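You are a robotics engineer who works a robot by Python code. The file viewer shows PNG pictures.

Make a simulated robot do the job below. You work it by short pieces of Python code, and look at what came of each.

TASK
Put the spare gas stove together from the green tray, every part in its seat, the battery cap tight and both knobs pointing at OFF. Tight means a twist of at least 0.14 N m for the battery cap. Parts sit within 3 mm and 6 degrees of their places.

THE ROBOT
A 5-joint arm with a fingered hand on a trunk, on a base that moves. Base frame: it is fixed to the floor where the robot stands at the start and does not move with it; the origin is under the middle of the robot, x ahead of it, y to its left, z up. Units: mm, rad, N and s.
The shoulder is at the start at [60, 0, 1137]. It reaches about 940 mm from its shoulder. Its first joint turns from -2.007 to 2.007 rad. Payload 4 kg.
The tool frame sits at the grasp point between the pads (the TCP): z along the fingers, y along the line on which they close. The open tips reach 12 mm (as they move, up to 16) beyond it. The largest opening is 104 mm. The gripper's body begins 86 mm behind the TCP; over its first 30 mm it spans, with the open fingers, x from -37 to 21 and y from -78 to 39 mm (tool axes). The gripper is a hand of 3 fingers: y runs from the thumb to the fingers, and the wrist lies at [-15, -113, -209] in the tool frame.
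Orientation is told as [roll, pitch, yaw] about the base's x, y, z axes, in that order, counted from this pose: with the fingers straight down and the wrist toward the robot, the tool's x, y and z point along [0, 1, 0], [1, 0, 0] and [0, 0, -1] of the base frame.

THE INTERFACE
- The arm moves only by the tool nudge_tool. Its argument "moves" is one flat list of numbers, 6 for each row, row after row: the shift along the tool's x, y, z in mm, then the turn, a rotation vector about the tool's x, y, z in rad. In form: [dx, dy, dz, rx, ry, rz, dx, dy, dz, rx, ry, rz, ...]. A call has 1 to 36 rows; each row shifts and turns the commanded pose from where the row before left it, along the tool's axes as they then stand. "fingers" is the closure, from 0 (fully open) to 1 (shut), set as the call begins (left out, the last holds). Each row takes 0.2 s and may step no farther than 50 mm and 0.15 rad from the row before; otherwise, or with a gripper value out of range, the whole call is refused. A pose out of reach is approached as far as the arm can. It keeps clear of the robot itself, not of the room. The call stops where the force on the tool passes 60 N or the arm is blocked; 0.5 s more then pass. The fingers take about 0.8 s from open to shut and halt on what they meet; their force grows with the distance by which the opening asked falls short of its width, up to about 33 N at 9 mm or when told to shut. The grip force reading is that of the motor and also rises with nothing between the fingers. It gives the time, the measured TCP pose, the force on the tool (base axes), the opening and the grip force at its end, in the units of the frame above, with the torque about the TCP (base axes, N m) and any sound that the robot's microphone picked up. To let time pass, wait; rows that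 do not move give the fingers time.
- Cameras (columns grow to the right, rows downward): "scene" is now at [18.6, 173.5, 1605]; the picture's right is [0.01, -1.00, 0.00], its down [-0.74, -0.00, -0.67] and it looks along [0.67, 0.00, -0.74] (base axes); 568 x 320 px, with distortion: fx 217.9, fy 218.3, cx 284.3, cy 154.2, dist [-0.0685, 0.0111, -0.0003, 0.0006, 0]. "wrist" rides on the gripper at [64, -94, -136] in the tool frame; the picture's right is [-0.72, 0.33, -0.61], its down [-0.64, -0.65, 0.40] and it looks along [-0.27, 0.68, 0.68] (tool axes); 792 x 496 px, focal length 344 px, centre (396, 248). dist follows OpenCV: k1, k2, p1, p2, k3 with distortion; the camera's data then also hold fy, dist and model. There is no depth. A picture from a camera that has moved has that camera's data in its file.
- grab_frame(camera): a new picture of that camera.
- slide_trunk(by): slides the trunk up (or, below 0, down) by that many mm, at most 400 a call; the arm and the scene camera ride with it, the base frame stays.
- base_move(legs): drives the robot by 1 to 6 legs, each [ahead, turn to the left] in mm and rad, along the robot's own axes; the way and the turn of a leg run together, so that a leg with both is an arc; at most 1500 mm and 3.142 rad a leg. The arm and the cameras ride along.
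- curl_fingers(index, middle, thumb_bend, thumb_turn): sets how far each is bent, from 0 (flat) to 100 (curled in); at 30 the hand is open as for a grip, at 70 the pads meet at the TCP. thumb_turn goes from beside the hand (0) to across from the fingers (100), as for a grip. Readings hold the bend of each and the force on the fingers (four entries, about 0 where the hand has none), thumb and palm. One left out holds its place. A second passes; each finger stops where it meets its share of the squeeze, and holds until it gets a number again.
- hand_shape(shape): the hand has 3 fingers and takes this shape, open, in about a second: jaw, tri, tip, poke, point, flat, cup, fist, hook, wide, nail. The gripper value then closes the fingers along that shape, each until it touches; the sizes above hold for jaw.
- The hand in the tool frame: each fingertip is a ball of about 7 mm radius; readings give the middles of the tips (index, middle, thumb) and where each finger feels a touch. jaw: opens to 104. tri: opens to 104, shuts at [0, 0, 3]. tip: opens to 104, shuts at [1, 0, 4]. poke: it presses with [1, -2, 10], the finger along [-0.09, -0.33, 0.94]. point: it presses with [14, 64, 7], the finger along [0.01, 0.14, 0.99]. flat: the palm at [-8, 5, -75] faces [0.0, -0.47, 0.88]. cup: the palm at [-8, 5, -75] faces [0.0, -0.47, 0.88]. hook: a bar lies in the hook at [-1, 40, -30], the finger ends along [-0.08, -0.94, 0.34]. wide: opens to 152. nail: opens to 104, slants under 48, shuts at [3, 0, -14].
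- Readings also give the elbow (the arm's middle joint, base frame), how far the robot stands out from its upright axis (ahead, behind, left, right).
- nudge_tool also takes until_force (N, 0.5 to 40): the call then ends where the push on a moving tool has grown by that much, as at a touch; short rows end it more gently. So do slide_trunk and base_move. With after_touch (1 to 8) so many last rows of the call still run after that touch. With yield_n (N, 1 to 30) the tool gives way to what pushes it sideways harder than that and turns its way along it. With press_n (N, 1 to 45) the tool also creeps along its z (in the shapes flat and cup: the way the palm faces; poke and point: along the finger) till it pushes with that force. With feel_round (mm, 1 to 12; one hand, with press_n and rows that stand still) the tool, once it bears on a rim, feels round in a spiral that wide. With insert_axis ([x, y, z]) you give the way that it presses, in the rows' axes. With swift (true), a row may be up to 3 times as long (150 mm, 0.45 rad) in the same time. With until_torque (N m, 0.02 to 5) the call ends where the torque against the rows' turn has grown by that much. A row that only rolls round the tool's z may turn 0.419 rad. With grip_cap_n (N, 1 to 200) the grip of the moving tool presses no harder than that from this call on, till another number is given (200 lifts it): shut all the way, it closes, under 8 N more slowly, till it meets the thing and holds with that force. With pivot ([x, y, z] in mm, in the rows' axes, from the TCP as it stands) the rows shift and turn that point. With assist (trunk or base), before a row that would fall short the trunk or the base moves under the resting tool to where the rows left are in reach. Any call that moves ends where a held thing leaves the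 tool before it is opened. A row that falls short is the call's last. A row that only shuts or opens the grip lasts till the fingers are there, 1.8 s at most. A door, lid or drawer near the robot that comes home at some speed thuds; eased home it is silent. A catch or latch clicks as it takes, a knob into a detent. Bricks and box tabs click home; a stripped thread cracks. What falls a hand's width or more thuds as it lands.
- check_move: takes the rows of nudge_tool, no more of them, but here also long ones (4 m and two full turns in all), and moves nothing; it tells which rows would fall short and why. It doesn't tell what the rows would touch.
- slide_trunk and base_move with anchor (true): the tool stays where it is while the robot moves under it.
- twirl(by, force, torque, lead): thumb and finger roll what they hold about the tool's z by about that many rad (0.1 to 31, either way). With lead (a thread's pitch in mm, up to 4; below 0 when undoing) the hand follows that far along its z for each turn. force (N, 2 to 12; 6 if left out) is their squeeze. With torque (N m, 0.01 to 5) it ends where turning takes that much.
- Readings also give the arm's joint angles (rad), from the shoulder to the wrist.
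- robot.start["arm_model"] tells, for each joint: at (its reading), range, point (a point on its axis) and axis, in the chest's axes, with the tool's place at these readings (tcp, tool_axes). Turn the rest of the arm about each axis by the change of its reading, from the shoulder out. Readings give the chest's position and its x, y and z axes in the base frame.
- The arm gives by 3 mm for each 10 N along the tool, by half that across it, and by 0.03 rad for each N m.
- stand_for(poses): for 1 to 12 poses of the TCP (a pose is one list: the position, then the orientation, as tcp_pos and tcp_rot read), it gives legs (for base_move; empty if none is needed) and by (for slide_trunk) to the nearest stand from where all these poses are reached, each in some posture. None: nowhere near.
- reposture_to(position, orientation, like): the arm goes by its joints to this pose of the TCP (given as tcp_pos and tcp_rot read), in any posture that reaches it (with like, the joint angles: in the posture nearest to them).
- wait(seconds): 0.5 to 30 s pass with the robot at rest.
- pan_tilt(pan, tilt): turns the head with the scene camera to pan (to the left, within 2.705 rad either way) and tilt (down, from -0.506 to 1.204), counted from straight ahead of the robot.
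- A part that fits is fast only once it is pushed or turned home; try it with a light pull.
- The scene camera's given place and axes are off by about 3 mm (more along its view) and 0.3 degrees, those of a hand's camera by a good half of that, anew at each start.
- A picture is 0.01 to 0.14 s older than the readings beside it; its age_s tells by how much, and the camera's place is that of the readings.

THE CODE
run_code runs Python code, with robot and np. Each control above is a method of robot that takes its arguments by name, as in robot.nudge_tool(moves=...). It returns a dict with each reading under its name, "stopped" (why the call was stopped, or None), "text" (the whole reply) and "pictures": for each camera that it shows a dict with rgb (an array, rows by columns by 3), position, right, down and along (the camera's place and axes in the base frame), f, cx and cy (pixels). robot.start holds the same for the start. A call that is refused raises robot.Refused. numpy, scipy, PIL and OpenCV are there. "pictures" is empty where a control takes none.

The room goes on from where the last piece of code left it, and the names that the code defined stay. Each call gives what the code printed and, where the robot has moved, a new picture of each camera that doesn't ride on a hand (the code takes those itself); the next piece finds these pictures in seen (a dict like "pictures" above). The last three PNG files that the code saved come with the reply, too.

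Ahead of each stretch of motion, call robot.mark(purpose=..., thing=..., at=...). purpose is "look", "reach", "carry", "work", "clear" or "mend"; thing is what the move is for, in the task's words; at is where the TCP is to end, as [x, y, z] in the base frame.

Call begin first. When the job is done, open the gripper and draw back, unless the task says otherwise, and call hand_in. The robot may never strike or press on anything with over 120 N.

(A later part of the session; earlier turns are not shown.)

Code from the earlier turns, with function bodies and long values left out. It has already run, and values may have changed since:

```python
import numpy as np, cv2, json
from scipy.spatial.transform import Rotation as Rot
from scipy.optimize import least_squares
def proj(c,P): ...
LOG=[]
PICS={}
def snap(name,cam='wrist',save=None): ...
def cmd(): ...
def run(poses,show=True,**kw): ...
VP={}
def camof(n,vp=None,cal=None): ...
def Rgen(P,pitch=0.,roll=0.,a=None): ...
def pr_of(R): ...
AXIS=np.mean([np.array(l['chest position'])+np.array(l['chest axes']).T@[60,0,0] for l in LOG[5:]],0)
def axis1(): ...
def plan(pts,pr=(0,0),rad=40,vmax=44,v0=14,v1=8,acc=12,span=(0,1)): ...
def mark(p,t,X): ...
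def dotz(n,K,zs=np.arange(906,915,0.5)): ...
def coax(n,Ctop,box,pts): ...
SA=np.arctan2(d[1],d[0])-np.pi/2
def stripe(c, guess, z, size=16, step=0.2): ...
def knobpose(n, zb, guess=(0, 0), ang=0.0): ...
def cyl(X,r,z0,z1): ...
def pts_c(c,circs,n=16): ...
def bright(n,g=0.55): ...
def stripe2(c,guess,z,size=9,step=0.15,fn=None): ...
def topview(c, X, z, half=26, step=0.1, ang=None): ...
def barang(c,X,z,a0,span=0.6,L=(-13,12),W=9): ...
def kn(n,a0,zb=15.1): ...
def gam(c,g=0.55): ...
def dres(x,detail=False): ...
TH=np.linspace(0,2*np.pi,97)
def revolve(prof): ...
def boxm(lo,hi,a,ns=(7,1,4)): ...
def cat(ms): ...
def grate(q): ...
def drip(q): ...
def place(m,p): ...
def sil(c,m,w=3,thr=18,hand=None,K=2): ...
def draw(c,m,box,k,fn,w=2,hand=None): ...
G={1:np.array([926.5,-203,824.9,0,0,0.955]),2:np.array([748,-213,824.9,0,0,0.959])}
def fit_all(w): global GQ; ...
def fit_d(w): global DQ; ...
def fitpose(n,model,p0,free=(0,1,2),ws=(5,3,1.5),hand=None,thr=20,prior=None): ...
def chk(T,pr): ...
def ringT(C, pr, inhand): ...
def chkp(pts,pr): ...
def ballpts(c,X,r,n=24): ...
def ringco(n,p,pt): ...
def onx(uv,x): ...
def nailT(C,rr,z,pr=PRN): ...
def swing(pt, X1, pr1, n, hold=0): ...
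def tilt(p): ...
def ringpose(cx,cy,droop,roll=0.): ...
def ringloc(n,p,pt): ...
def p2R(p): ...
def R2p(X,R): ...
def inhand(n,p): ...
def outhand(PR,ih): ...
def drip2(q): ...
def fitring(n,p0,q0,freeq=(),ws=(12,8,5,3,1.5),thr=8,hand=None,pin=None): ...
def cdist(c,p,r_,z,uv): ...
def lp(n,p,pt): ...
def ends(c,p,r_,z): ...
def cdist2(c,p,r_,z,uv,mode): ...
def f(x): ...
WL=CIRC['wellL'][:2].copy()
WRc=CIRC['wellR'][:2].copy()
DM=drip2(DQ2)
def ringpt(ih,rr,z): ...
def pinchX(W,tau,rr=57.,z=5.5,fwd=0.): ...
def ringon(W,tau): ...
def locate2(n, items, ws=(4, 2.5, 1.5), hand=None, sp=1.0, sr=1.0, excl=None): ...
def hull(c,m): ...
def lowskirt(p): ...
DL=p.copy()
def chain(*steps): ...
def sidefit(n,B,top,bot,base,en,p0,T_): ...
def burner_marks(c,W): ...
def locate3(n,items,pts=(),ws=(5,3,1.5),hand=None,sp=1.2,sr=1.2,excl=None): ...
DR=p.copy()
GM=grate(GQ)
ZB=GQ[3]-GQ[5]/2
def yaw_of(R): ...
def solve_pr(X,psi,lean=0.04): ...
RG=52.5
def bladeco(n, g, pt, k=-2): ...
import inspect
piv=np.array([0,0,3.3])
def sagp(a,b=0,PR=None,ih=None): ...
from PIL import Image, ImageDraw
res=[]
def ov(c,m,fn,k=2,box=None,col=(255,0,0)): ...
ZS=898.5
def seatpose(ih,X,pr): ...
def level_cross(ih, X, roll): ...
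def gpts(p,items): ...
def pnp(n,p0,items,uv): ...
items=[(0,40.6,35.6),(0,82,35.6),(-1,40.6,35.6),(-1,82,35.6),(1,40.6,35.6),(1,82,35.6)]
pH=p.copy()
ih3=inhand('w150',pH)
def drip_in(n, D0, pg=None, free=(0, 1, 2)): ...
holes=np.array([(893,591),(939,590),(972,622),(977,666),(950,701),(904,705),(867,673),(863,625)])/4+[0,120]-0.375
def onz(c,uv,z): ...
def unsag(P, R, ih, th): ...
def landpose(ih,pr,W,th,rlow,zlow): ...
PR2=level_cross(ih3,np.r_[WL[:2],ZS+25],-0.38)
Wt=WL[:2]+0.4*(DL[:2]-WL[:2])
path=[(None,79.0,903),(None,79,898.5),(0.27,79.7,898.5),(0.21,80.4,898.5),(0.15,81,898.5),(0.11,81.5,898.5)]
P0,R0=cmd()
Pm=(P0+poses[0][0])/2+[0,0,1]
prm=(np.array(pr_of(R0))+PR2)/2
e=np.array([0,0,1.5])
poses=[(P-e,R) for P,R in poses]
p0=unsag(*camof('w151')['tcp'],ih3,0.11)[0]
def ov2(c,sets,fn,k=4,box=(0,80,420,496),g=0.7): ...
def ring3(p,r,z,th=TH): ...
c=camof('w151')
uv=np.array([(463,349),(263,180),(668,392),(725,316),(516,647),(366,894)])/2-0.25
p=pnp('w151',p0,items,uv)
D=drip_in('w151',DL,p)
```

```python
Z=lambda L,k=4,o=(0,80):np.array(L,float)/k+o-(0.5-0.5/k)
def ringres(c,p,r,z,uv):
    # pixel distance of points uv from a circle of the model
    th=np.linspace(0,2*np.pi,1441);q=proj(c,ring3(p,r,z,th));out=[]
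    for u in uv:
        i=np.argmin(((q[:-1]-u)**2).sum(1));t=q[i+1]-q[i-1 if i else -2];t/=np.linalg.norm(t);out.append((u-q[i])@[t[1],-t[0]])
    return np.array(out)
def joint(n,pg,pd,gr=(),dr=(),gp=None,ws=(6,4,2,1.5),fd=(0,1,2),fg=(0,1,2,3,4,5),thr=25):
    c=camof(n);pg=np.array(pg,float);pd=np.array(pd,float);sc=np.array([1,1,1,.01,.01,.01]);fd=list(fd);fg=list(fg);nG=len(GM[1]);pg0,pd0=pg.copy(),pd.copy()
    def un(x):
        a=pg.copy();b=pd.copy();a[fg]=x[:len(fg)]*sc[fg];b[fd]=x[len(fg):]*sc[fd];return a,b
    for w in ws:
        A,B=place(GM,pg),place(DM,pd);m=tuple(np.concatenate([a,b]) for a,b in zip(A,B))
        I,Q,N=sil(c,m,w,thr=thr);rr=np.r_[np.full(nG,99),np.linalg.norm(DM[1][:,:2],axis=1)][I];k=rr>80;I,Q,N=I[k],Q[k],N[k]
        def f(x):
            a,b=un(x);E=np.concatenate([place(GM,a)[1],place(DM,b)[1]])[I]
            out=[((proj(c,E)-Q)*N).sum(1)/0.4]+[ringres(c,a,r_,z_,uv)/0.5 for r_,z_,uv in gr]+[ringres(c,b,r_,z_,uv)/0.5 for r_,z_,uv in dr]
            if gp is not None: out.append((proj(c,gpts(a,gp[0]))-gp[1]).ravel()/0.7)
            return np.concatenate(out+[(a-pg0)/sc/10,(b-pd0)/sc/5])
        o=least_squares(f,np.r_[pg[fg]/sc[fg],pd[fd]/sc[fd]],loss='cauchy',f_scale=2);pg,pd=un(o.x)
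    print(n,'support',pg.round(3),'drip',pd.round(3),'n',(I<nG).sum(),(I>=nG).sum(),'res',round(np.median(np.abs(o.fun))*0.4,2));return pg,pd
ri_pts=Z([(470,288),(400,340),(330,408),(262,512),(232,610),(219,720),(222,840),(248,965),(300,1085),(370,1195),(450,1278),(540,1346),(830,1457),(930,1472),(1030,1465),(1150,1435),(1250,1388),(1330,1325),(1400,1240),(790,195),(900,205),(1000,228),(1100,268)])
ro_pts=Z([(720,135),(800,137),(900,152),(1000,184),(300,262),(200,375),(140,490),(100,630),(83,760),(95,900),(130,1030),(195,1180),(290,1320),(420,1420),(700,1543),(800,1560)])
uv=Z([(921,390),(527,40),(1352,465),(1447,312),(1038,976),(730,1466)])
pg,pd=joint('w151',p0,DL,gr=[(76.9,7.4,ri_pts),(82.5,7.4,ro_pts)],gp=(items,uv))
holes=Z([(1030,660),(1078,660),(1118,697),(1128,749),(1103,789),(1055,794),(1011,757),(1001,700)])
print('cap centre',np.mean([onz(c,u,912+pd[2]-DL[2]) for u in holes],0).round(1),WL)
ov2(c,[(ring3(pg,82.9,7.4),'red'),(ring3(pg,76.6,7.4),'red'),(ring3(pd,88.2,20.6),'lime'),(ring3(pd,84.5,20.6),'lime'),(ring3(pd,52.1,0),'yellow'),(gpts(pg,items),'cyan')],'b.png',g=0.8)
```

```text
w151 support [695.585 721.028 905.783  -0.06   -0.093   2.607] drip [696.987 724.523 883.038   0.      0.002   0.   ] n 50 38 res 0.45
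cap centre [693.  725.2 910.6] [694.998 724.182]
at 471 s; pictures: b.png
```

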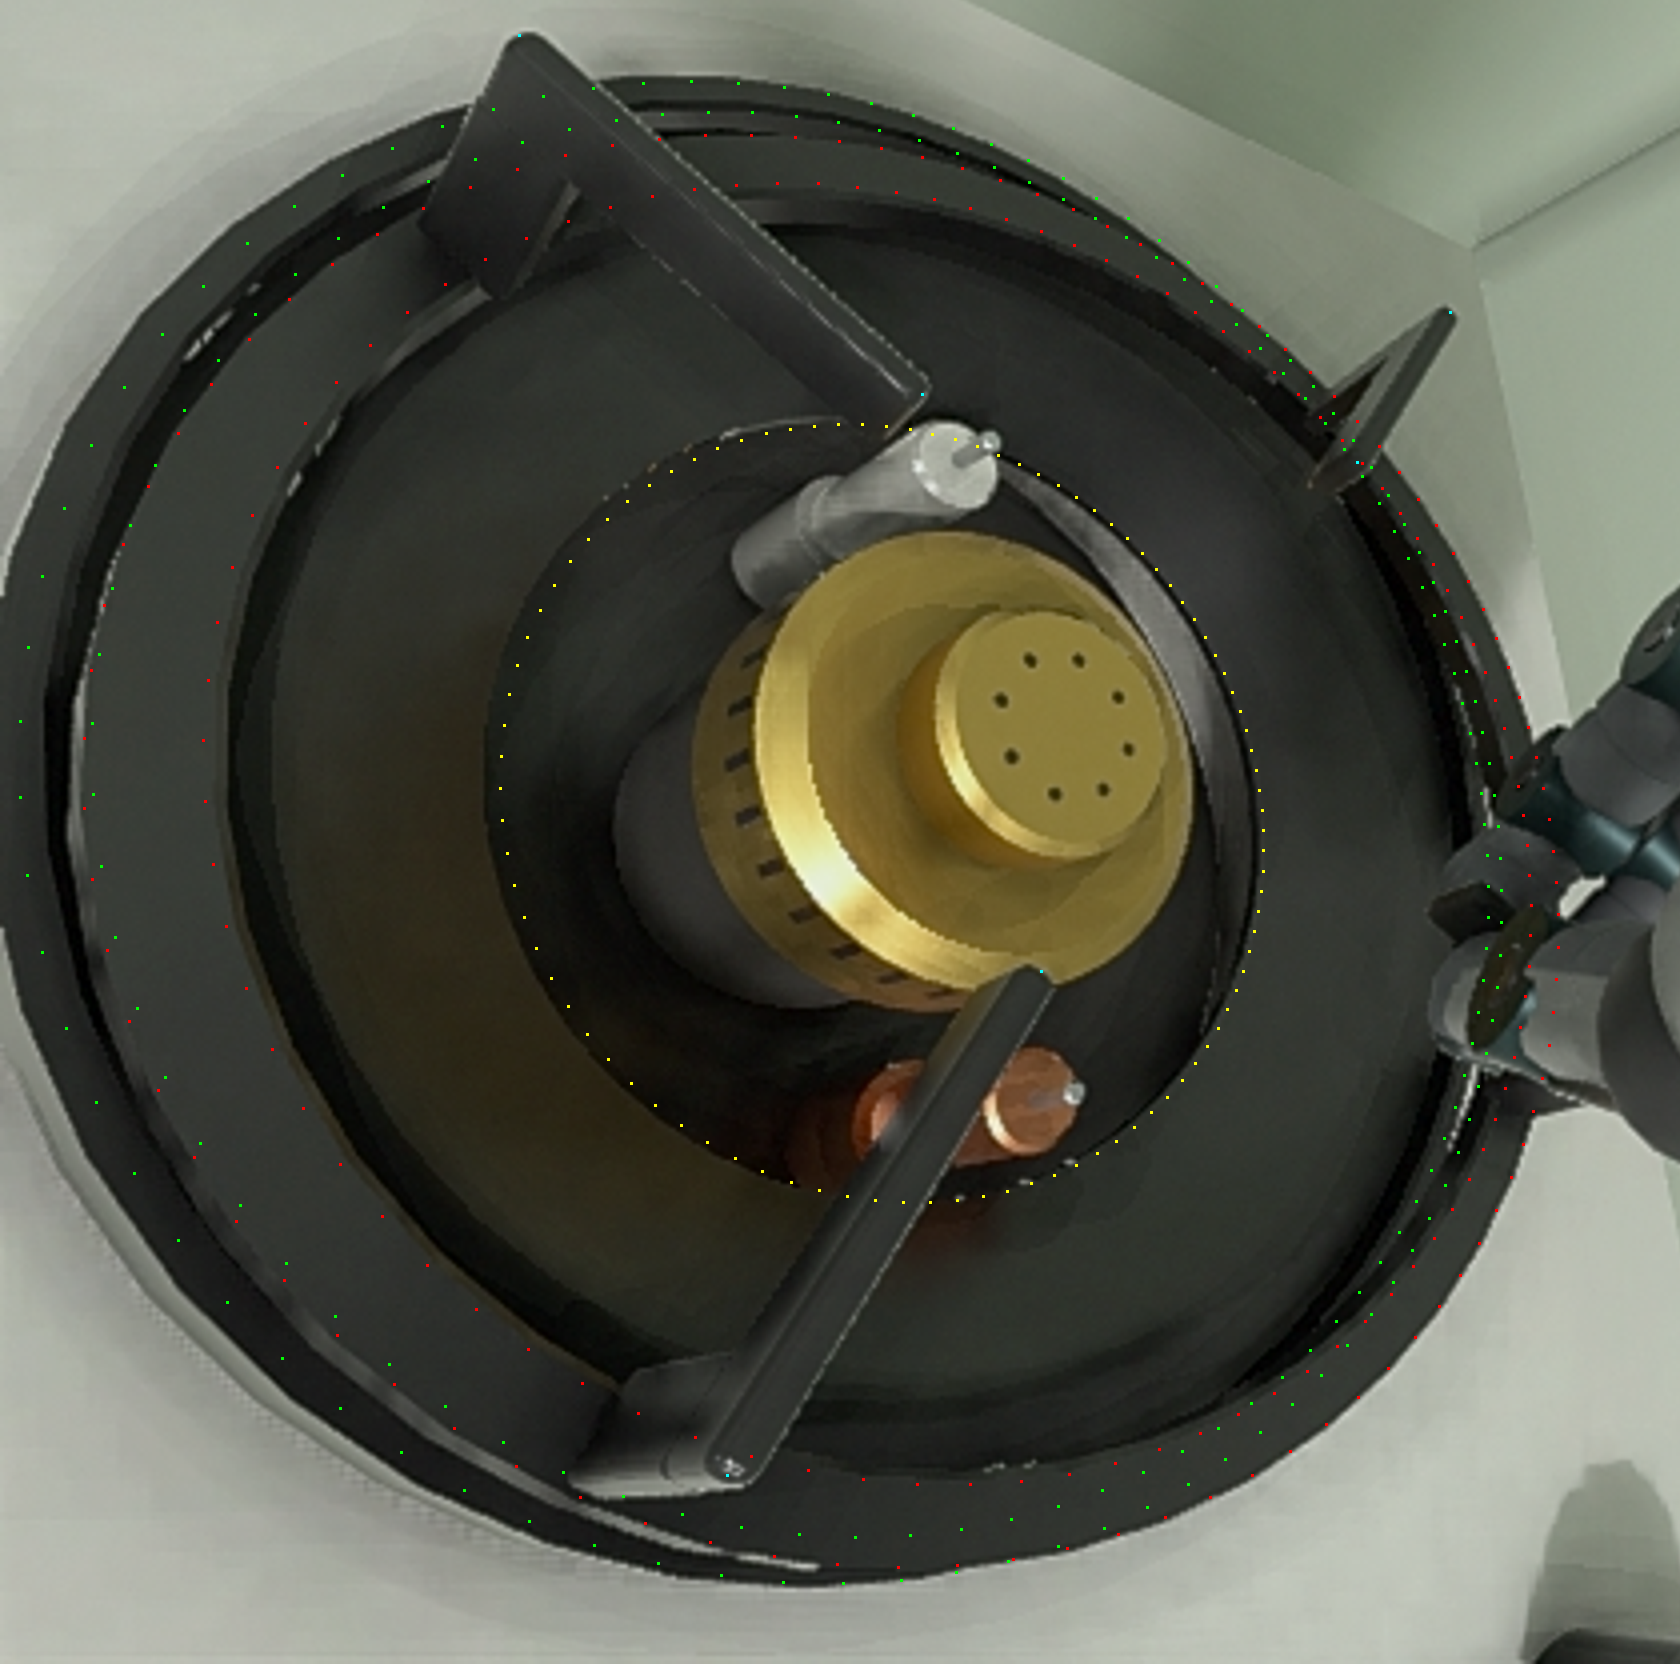

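```python
do_pts=Z([(460,104),(370,143),(260,208),(165,290),(67,424),(10,560),(5,940),(45,1050),(110,1172),(180,1280),(260,1362),(370,1455),(470,1513),(600,1558),(700,1578),(640,76),(720,76),(820,86),(900,108),(1000,150)])
dh_pts=Z([(820,417),(730,432),(650,468),(570,535),(510,625),(485,740),(490,850),(520,955),(580,1045),(660,1125),(780,1182),(1030,1185),(1130,1118),(1210,1020),(1250,920),(1258,820),(1240,700),(1190,600),(1110,520),(1030,465)])
for fd in [(0,1,2),(0,1,2,3,4)]:
    pg,pd=joint('w151',pg,DL,gr=[(75.8,7.4,ri_pts),(82.5,7.4,ro_pts)],dr=[(88.2,20.6,do_pts),(52.1,0.8,dh_pts)],gp=(items,uv),fd=fd,ws=(4,2,1.5))
    print('cap centre',np.mean([onz(c,u,912+pd[2]-DL[2]) for u in holes],0).round(1),WL)
ov2(c,[(ring3(pg,82.9,7.4),'red'),(ring3(pg,75.8,7.4),'red'),(ring3(pd,88.2,20.6),'lime'),(ring3(pd,84.5,20.6),'lime'),(ring3(pd,52.1,0.8),'yellow'),(gpts(pg,items),'cyan')],'b.png',g=0.8)
```

```text
w151 support [695.363 720.894 905.82   -0.057  -0.092   2.607] drip [695.274 724.643 882.393   0.      0.002   0.   ] n 52 45 res 0.29
cap centre [693.4 725.4 909.9] [694.998 724.182]
w151 support [695.366 720.889 905.82   -0.058  -0.092   2.607] drip [695.29  724.674 882.318   0.002   0.001   0.   ] n 51 47 res 0.3
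cap centre [693.5 725.5 909.8] [694.998 724.182]
at 471 s; pictures: b.png
```

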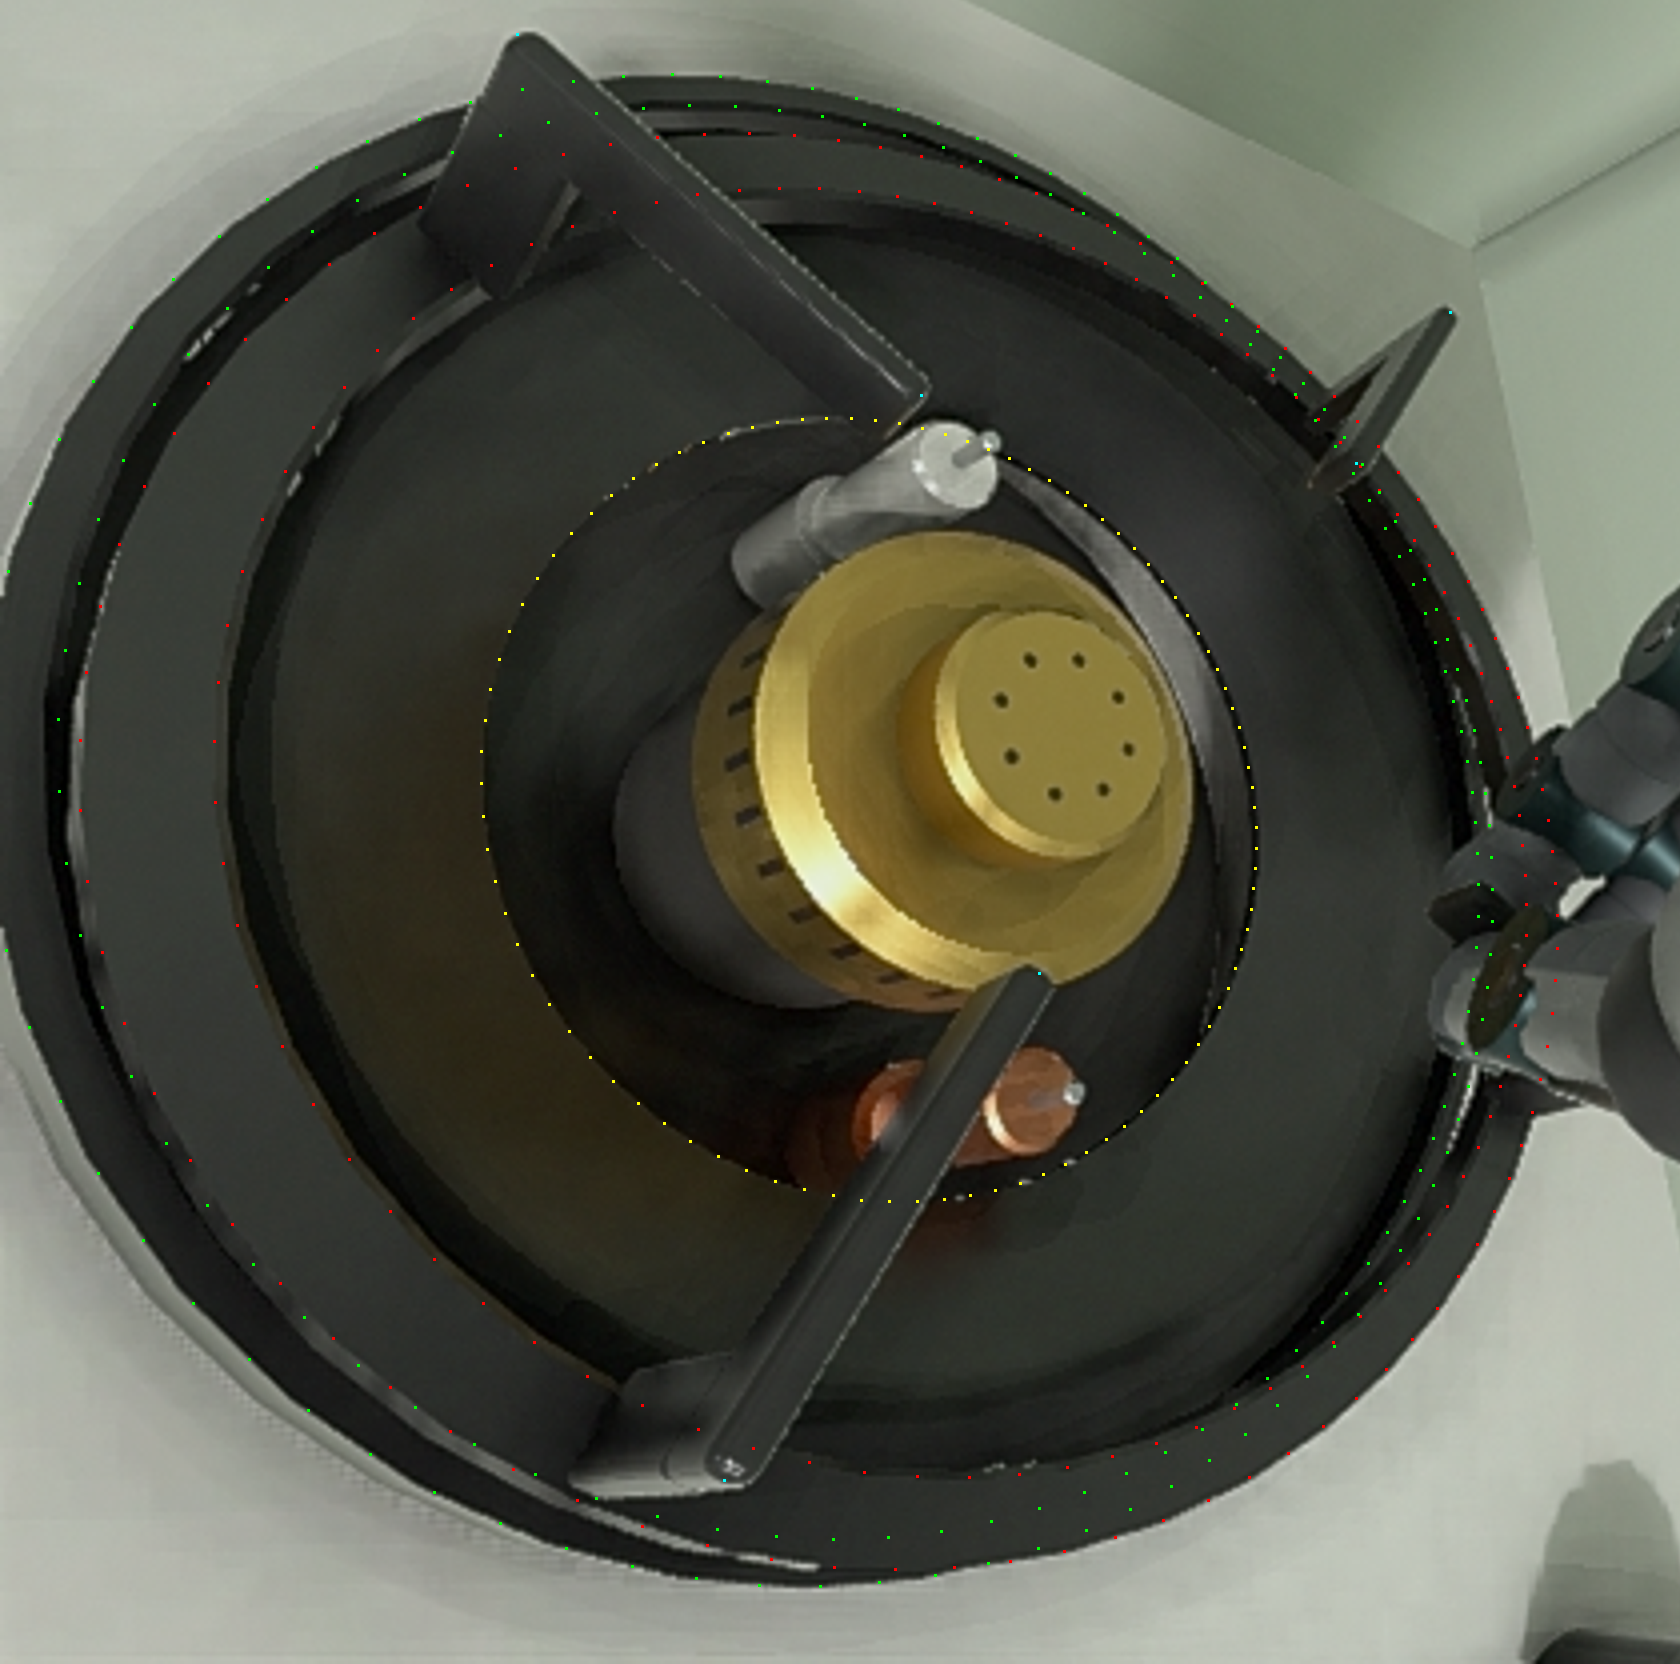

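```python
P0,R0=cmd()
poses=[(P0+d,Rgen(P0+d,*PR2)) for d in np.array([[2.2,2.2,-3],[2.4,2.3,-7],[2.3,2.2,-11],[2.2,2.2,-14],[2.2,2.2,-16]])]
r=run(poses,until_force=4)
c=snap('w152');c=camof('w152')
ih4=inhand('w151',pg)
p0=unsag(*c['tcp'],ih4,0.0)[0];print(p0)
pg2,pd2=joint('w152',p0,pd,ws=(5,3,1.5),fg=(0,1,2,5))
ov2(c,[(ring3(pg2,82.9,7.4),'red'),(ring3(pg2,75.8,7.4),'red'),(ring3(pd2,88.2,20.6),'lime'),(ring3(pd2,84.5,20.6),'lime'),(ring3(pd2,52.1,0.8),'yellow'),(gpts(pg2,items),'cyan')],'b.png',g=0.8,box=(0,60,420,496))
```

```text
t 472.7 pos [739.0, 701.1, 931.2] rot [-0.26, -0.086, 0.985] F [-0.4, -0.1, 0.3] T [0.1, 0.11, 0.03] gap 0.0 gf 25.7 ff [16.6, 8.4, 0.0, 0.0, 25.2, 0.0] stop None
  extra {'touch': [[5.3, 0.0, 3.1], [-13.0, 0.6, 4.1], [-0.9, -3.0, 2.2]], "joints allow a turn about the tool's z of": [0.0, 0.0]}
[694.437 726.053 896.747   0.     -0.      2.608]
w152 support [694.341 726.265 897.376   0.     -0.      2.609] drip [695.824 724.89  883.012   0.002   0.001   0.   ] n 34 56 res 0.11
at 473 s; pictures: scene, b.png
```

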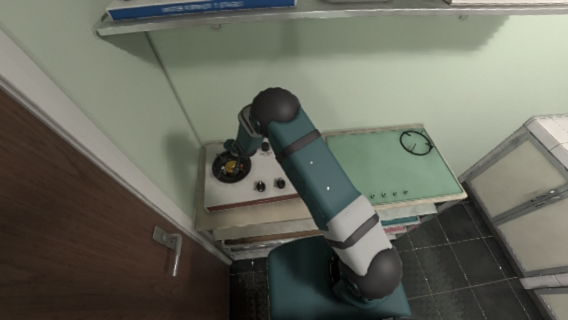

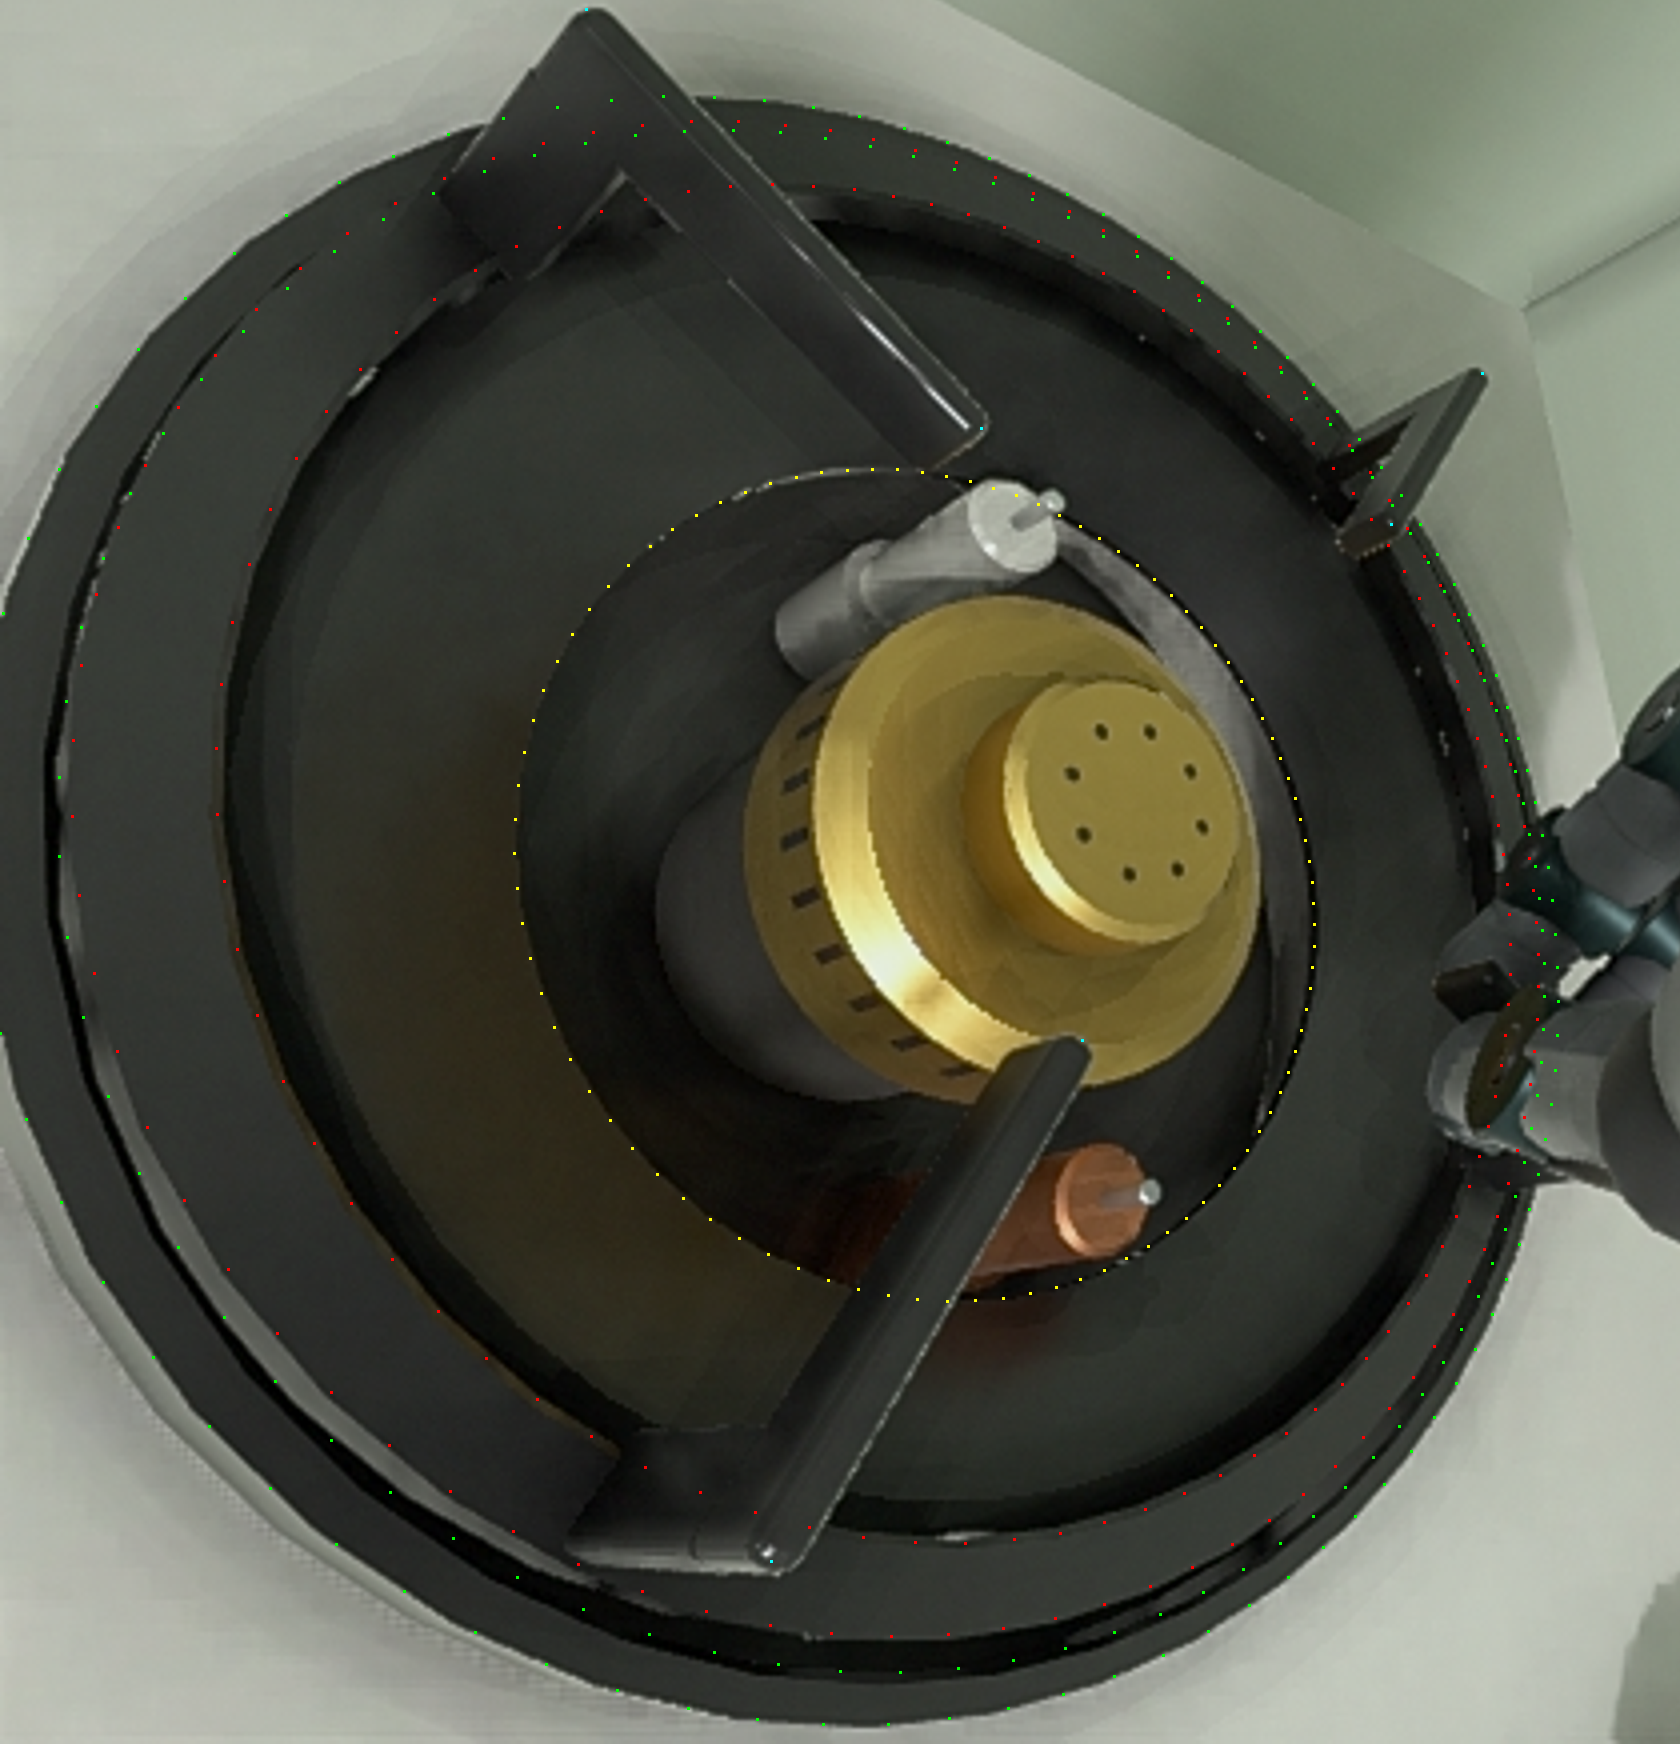

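```python
cs=seen['scene']
def sray(c,uv):
    K=np.array([[c['f'],0,c['cx']],[0,c['fy'],c['cy']],[0,0,1]]);x=cv2.undistortPoints(np.array([[uv]],float),K,np.array(c['dist'],float))[0,0]
    return np.array(c['along'])+x[0]*np.array(c['right'])+x[1]*np.array(c['down'])
U2=np.array([np.cos(.16),np.sin(.16)]);V2=np.array([-np.sin(.16),np.cos(.16)])
def sz(c,uv,z):
    d=sray(c,uv);X=np.array(c['position'])+d*(z-c['position'][2])/d[2];return np.array([X[:2]@U2,X[:2]@V2]).round(0)
for uv in [(473,198),(495,238),(521,282),(543,318)]: print('cabinet foot',sz(cs,uv,0))
for uv in [(196,230),(345,211),(468,197)]: print('table edge',sz(cs,uv,820))
print([k for k in PICS if not k.startswith('w')])
for i,l in enumerate(LOG[:8]): print({k:l[k] for k in l if k in('time','robot x, y, heading','stands out')})
Image.fromarray(cs['rgb']).resize((1704,960),Image.BICUBIC).save('a.png')
Image.fromarray(robot.start['pictures']['scene']['rgb']).resize((1704,960),Image.BICUBIC).save('b.png')
```

```text
cabinet foot [  807. -1333.]
cabinet foot [  456. -1308.]
cabinet foot [  137. -1302.]
cabinet foot [  -80. -1298.]
table edge [558. 761.]
table edge [567. 124.]
table edge [ 553. -475.]
['s2', 's3', 's88', 's118', 's131']
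{'time': 1.3, 'robot x, y, heading': [2.9, 1.1, -0.002], 'stands out': [286.0, 286.0, 436.0, 326.0]}
{'time': 5.7, 'robot x, y, heading': [2.9, 1.1, -0.002], 'stands out': [499.0, 286.0, 326.0, 326.0]}
{'time': 10.8, 'robot x, y, heading': [193.9, 298.0, 0.989], 'stands out': [499.0, 286.0, 326.0, 326.0]}
{'time': 13.4, 'robot x, y, heading': [193.8, 299.5, 0.143], 'stands out': [498.0, 286.0, 326.0, 326.0]}
{'time': 14.8, 'robot x, y, heading': [193.8, 299.5, 0.143], 'stands out': [498.0, 286.0, 326.0, 326.0]}
{'time': 17.4, 'robot x, y, heading': [193.8, 299.5, 0.143], 'stands out': [426.0, 286.0, 326.0, 539.0]}
{'time': 18.5, 'robot x, y, heading': [193.8, 299.5, 0.143], 'stands out': [427.0, 286.0, 326.0, 542.0]}
{'time': 20.8, 'robot x, y, heading': [193.8, 299.5, 0.143], 'stands out': [423.0, 286.0, 326.0, 523.0]}
at 473 s; pictures: a.png, b.png
```

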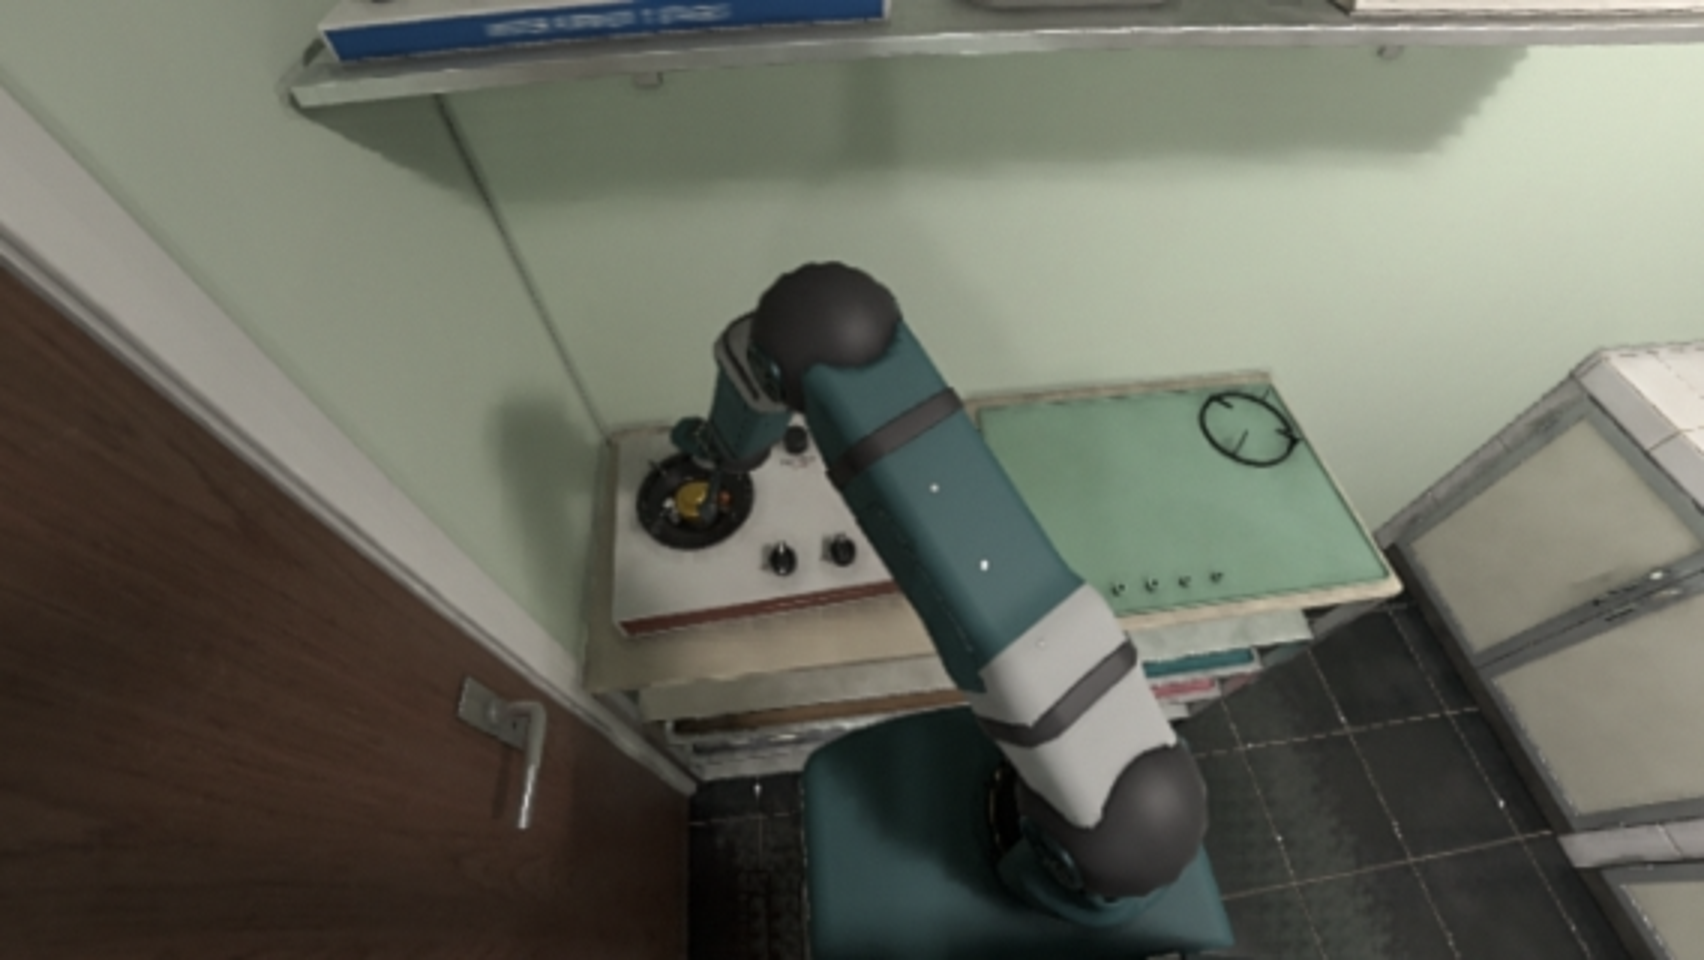

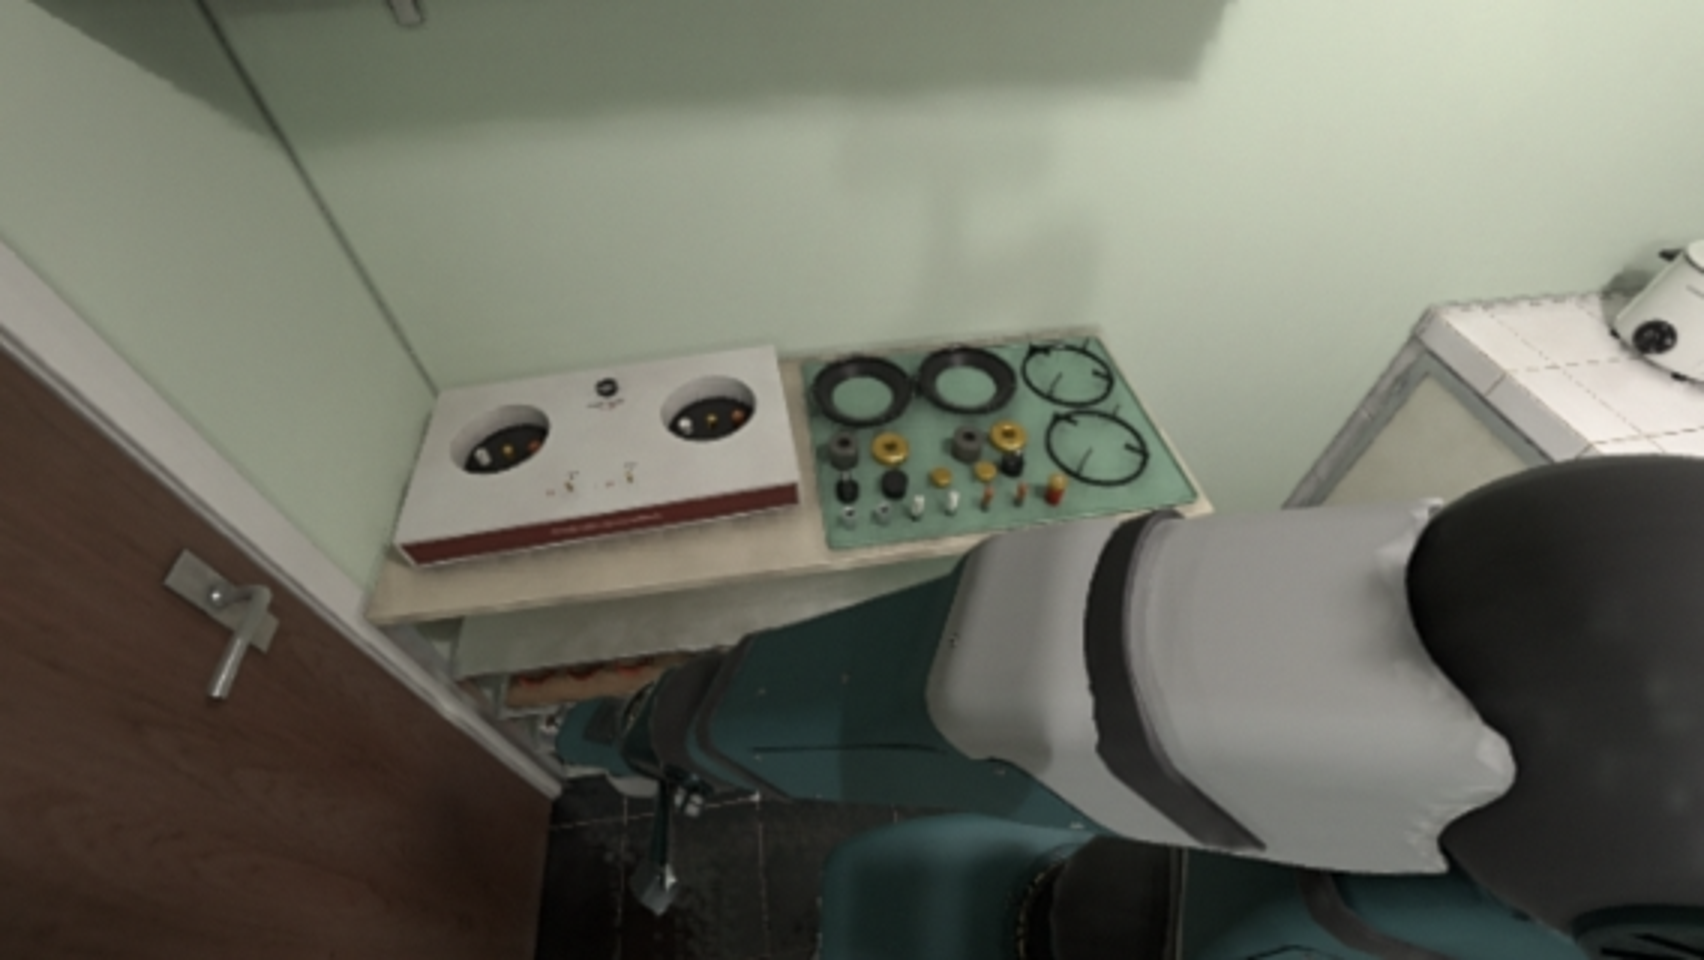

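```python
def drive(x,y,h,legs):
    for a,t in legs:
        if abs(t)<1e-6: x+=a*np.cos(h);y+=a*np.sin(h)
        else: x+=a/t*(np.sin(h+t)-np.sin(h));y-=a/t*(np.cos(h+t)-np.cos(h))
        h+=t;print('  ',round(x),round(y),round(h,3),'table',round(np.array([x,y])@U2),round(np.array([x,y])@V2))
    return x,y,h
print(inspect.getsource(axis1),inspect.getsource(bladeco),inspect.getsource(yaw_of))
LEGS=[[-40,1.1],[-320,0],[165,-1.083]]
x,y,h=drive(194,297,0.143,LEGS)
AX_old=np.array(AXIS,float).copy();AXIS=np.array([x+60*np.cos(h),y+60*np.sin(h)]);print(AXIS)
RG2=56.5
g=G[1];hd=np.array([np.cos(g[5]),np.sin(g[5]),0])
Xg=g[:3]+RG2*hd+[0,0,ZB]
for mis in (0,0.08,0.15):
    P,pr=solve_pr(Xg,g[5]-np.pi/2+mis);R=Rgen(P,*pr);print('pick',mis,P.round(1),np.round(pr,3),'x up',R[2,0].round(3),'radial',np.linalg.norm(P[:2]-AXIS).round(0))
for dy in (0,-0.05):
    a=SA+np.pi/4+dy;Xp=np.r_[WRc[:2]+RG2*np.array([-np.sin(a),np.cos(a)]),ZS+ZB]
    P2,pr2=solve_pr(Xp,a);R2=Rgen(P2,*pr2);print('place',dy,P2.round(1),np.round(pr2,3),'x up',R2[2,0].round(3),'radial',np.linalg.norm(P2[:2]-AXIS).round(0))
PICS['sim']=dict(PICS['w152']);PICS['sim']['tcp']=(P2+[0,0,10],R2);c=camof('sim')
pgs=np.r_[WRc[:2],ZS+10,0,0,a]
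ov2(c,[(place(GM,pgs)[1],'red'),(ring3(DR,88.2,20.6),'lime'),(ring3(DR,52.1,0.8),'yellow')],'a.png',k=2,box=(0,0,792,496))
AXIS_new=AXIS.copy();AXIS=AX_old
```

```text
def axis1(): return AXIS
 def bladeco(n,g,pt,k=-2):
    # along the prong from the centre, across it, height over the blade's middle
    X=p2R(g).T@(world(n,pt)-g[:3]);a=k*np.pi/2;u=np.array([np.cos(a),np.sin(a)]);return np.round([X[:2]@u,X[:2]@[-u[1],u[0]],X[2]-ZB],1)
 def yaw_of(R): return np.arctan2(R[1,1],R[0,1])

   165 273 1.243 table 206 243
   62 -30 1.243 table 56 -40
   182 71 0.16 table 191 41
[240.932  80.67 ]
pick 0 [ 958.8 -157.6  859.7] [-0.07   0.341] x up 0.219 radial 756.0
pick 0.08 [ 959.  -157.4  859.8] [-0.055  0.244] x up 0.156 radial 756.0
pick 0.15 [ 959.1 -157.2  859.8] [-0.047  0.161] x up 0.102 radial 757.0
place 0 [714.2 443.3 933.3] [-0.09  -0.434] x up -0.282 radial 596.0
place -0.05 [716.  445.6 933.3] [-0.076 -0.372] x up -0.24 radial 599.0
at 473 s; pictures: a.png
```

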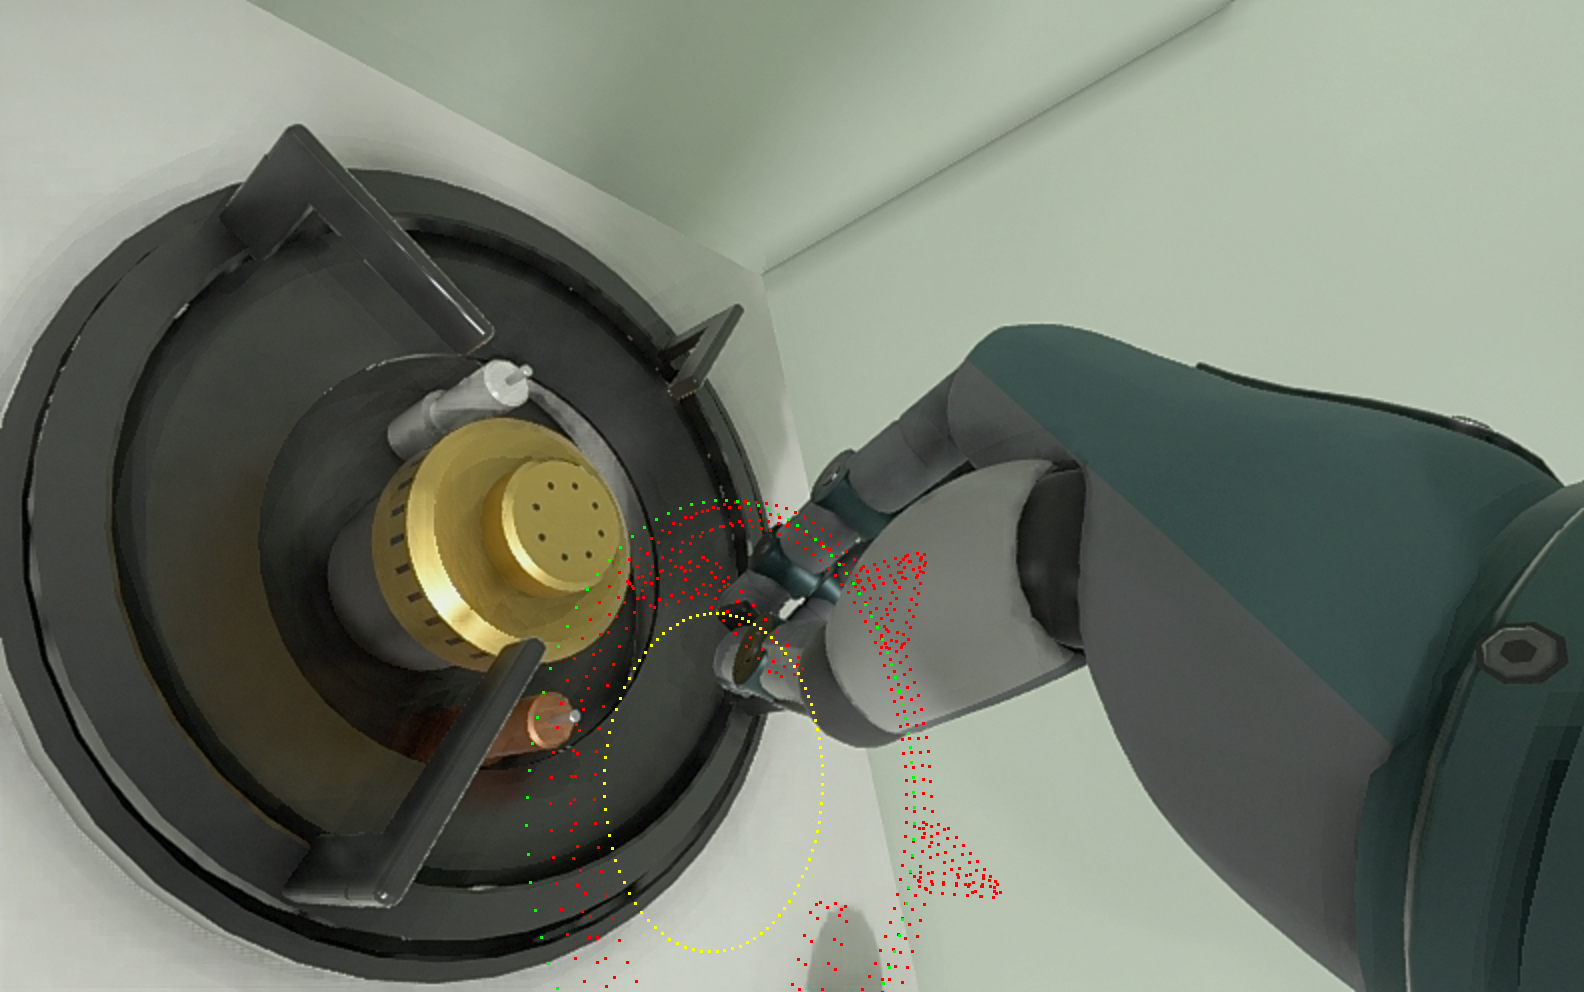

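```python
for u_,v_ in [(290,140),(290,100),(290,60),(290,20),(260,100)]:
    AXIS=u_*U2+v_*V2;s='axis %d %d '%(u_,v_)
    Xg=g[:3]-RG*hd+[0,0,ZB]
    for mis in (0,0.15,0.3):
        P,pr=solve_pr(Xg,g[5]-np.pi/2+mis);R=Rgen(P,*pr);s+='| mis %.2f roll %.2f xup %.2f '%(mis,pr[1],R[2,0])
    s+='rad %d'%np.linalg.norm(P[:2]-AXIS)
    a=SA+np.pi/4-0.05;Xp=np.r_[WRc[:2]-RG*np.array([-np.sin(a),np.cos(a)]),ZS+ZB]
    P2,pr2=solve_pr(Xp,a);R2=Rgen(P2,*pr2);print(s,'|| place roll %.2f xup %.2f rad %d'%(pr2[1],R2[2,0],np.linalg.norm(P2[:2]-AXIS)))
AXIS=AX_old.copy()
for n,p_ in [('w148',res[2]),('w150',pH),('w151',pg),('w152',pg2)]:
    P,R=camof(n,np.zeros(6))['tcp'];Rs=p2R(p_);b=Rs.T@(P+R@piv-p_[:3]);print(n,'pinch in support',b.round(1),'blade dir in tool',(R.T@Rs[:,0]).round(3),'hand yaw',round(yaw_of(R),3),'prong',round(p_[5]%(np.pi/2),3))
```

```text
axis 290 140 | mis 0.00 roll 0.01 xup 0.01 | mis 0.15 roll -0.17 xup -0.11 | mis 0.30 roll -0.35 xup -0.22 rad 763 || place roll -0.75 xup -0.51 rad 575
axis 290 100 | mis 0.00 roll 0.06 xup 0.03 | mis 0.15 roll -0.12 xup -0.08 | mis 0.30 roll -0.30 xup -0.19 rad 736 || place roll -0.66 xup -0.44 rad 584
axis 290 60 | mis 0.00 roll 0.10 xup 0.07 | mis 0.15 roll -0.07 xup -0.05 | mis 0.30 roll -0.25 xup -0.16 rad 711 || place roll -0.58 xup -0.38 rad 595
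axis 290 20 | mis 0.00 roll 0.16 xup 0.10 | mis 0.15 roll -0.02 xup -0.01 | mis 0.30 roll -0.20 xup -0.12 rad 686 || place roll -0.50 xup -0.33 rad 609
axis 260 100 | mis 0.00 roll 0.09 xup 0.05 | mis 0.15 roll -0.09 xup -0.06 | mis 0.30 roll -0.27 xup -0.17 rad 759 || place roll -0.68 xup -0.46 rad 613
w148 pinch in support [-52.3   0.2  32.5] blade dir in tool [ 0.998  0.04  -0.049] hand yaw -0.584 prong 0.937
w150 pinch in support [-52.3  -0.6  31.5] blade dir in tool [ 0.994 -0.066  0.082] hand yaw 1.034 prong 1.078
w151 pinch in support [-51.9  -1.4  31.3] blade dir in tool [ 0.986 -0.06  -0.157] hand yaw 0.985 prong 1.037
w152 pinch in support [-52.1  -1.2  30.6] blade dir in tool [ 0.964 -0.053 -0.261] hand yaw 0.985 prong 1.038
at 473 s; pictures: none, as the robot has not moved
```

```python
P0,R0=cmd()
mark('clear','pan support',[P0[0],P0[1]-10,985])
poses=[(P0,R0),(P0,R0)]+plan([P0+[0,0,25],P0+[-2,-14,54]],pr=(-0.08,-0.28),rad=15,vmax=18,v0=7,v1=12,acc=6,span=(0.4,1))
r=run(poses,fingers=0.8)
snap('w153');c=camof('w153')
pg3,pd3=joint('w153',pg2,pd2,ws=(5,3,1.5),fg=(0,1,2,5))
ov2(c,[(ring3(pg3,82.9,7.4),'red'),(ring3(pg3,75.8,7.4),'red'),(ring3(pd3,88.2,20.6),'lime'),(ring3(pd3,52.1,0.8),'yellow'),(gpts(pg3,items),'cyan')],'b.png',g=0.8,box=(0,100,420,496))
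```

```text
t 475.4 pos [738.2, 687.5, 984.7] rot [-0.185, -0.057, 0.885] F [0.1, 0.1, 0.2] T [-0.01, 0.02, -0.02] gap 22.1 gf 0.1 ff [0.0, 0.0, 0.0, 0.0, 0.1, 0.0] stop None
  extra {"joints allow a turn about the tool's z of": [0.0, 0.0]}
w153 support [695.376 727.108 897.158   0.     -0.      2.607] drip [696.765 725.831 883.085   0.002   0.001   0.   ] n 42 79 res 0.12
at 475 s; pictures: scene, b.png
```

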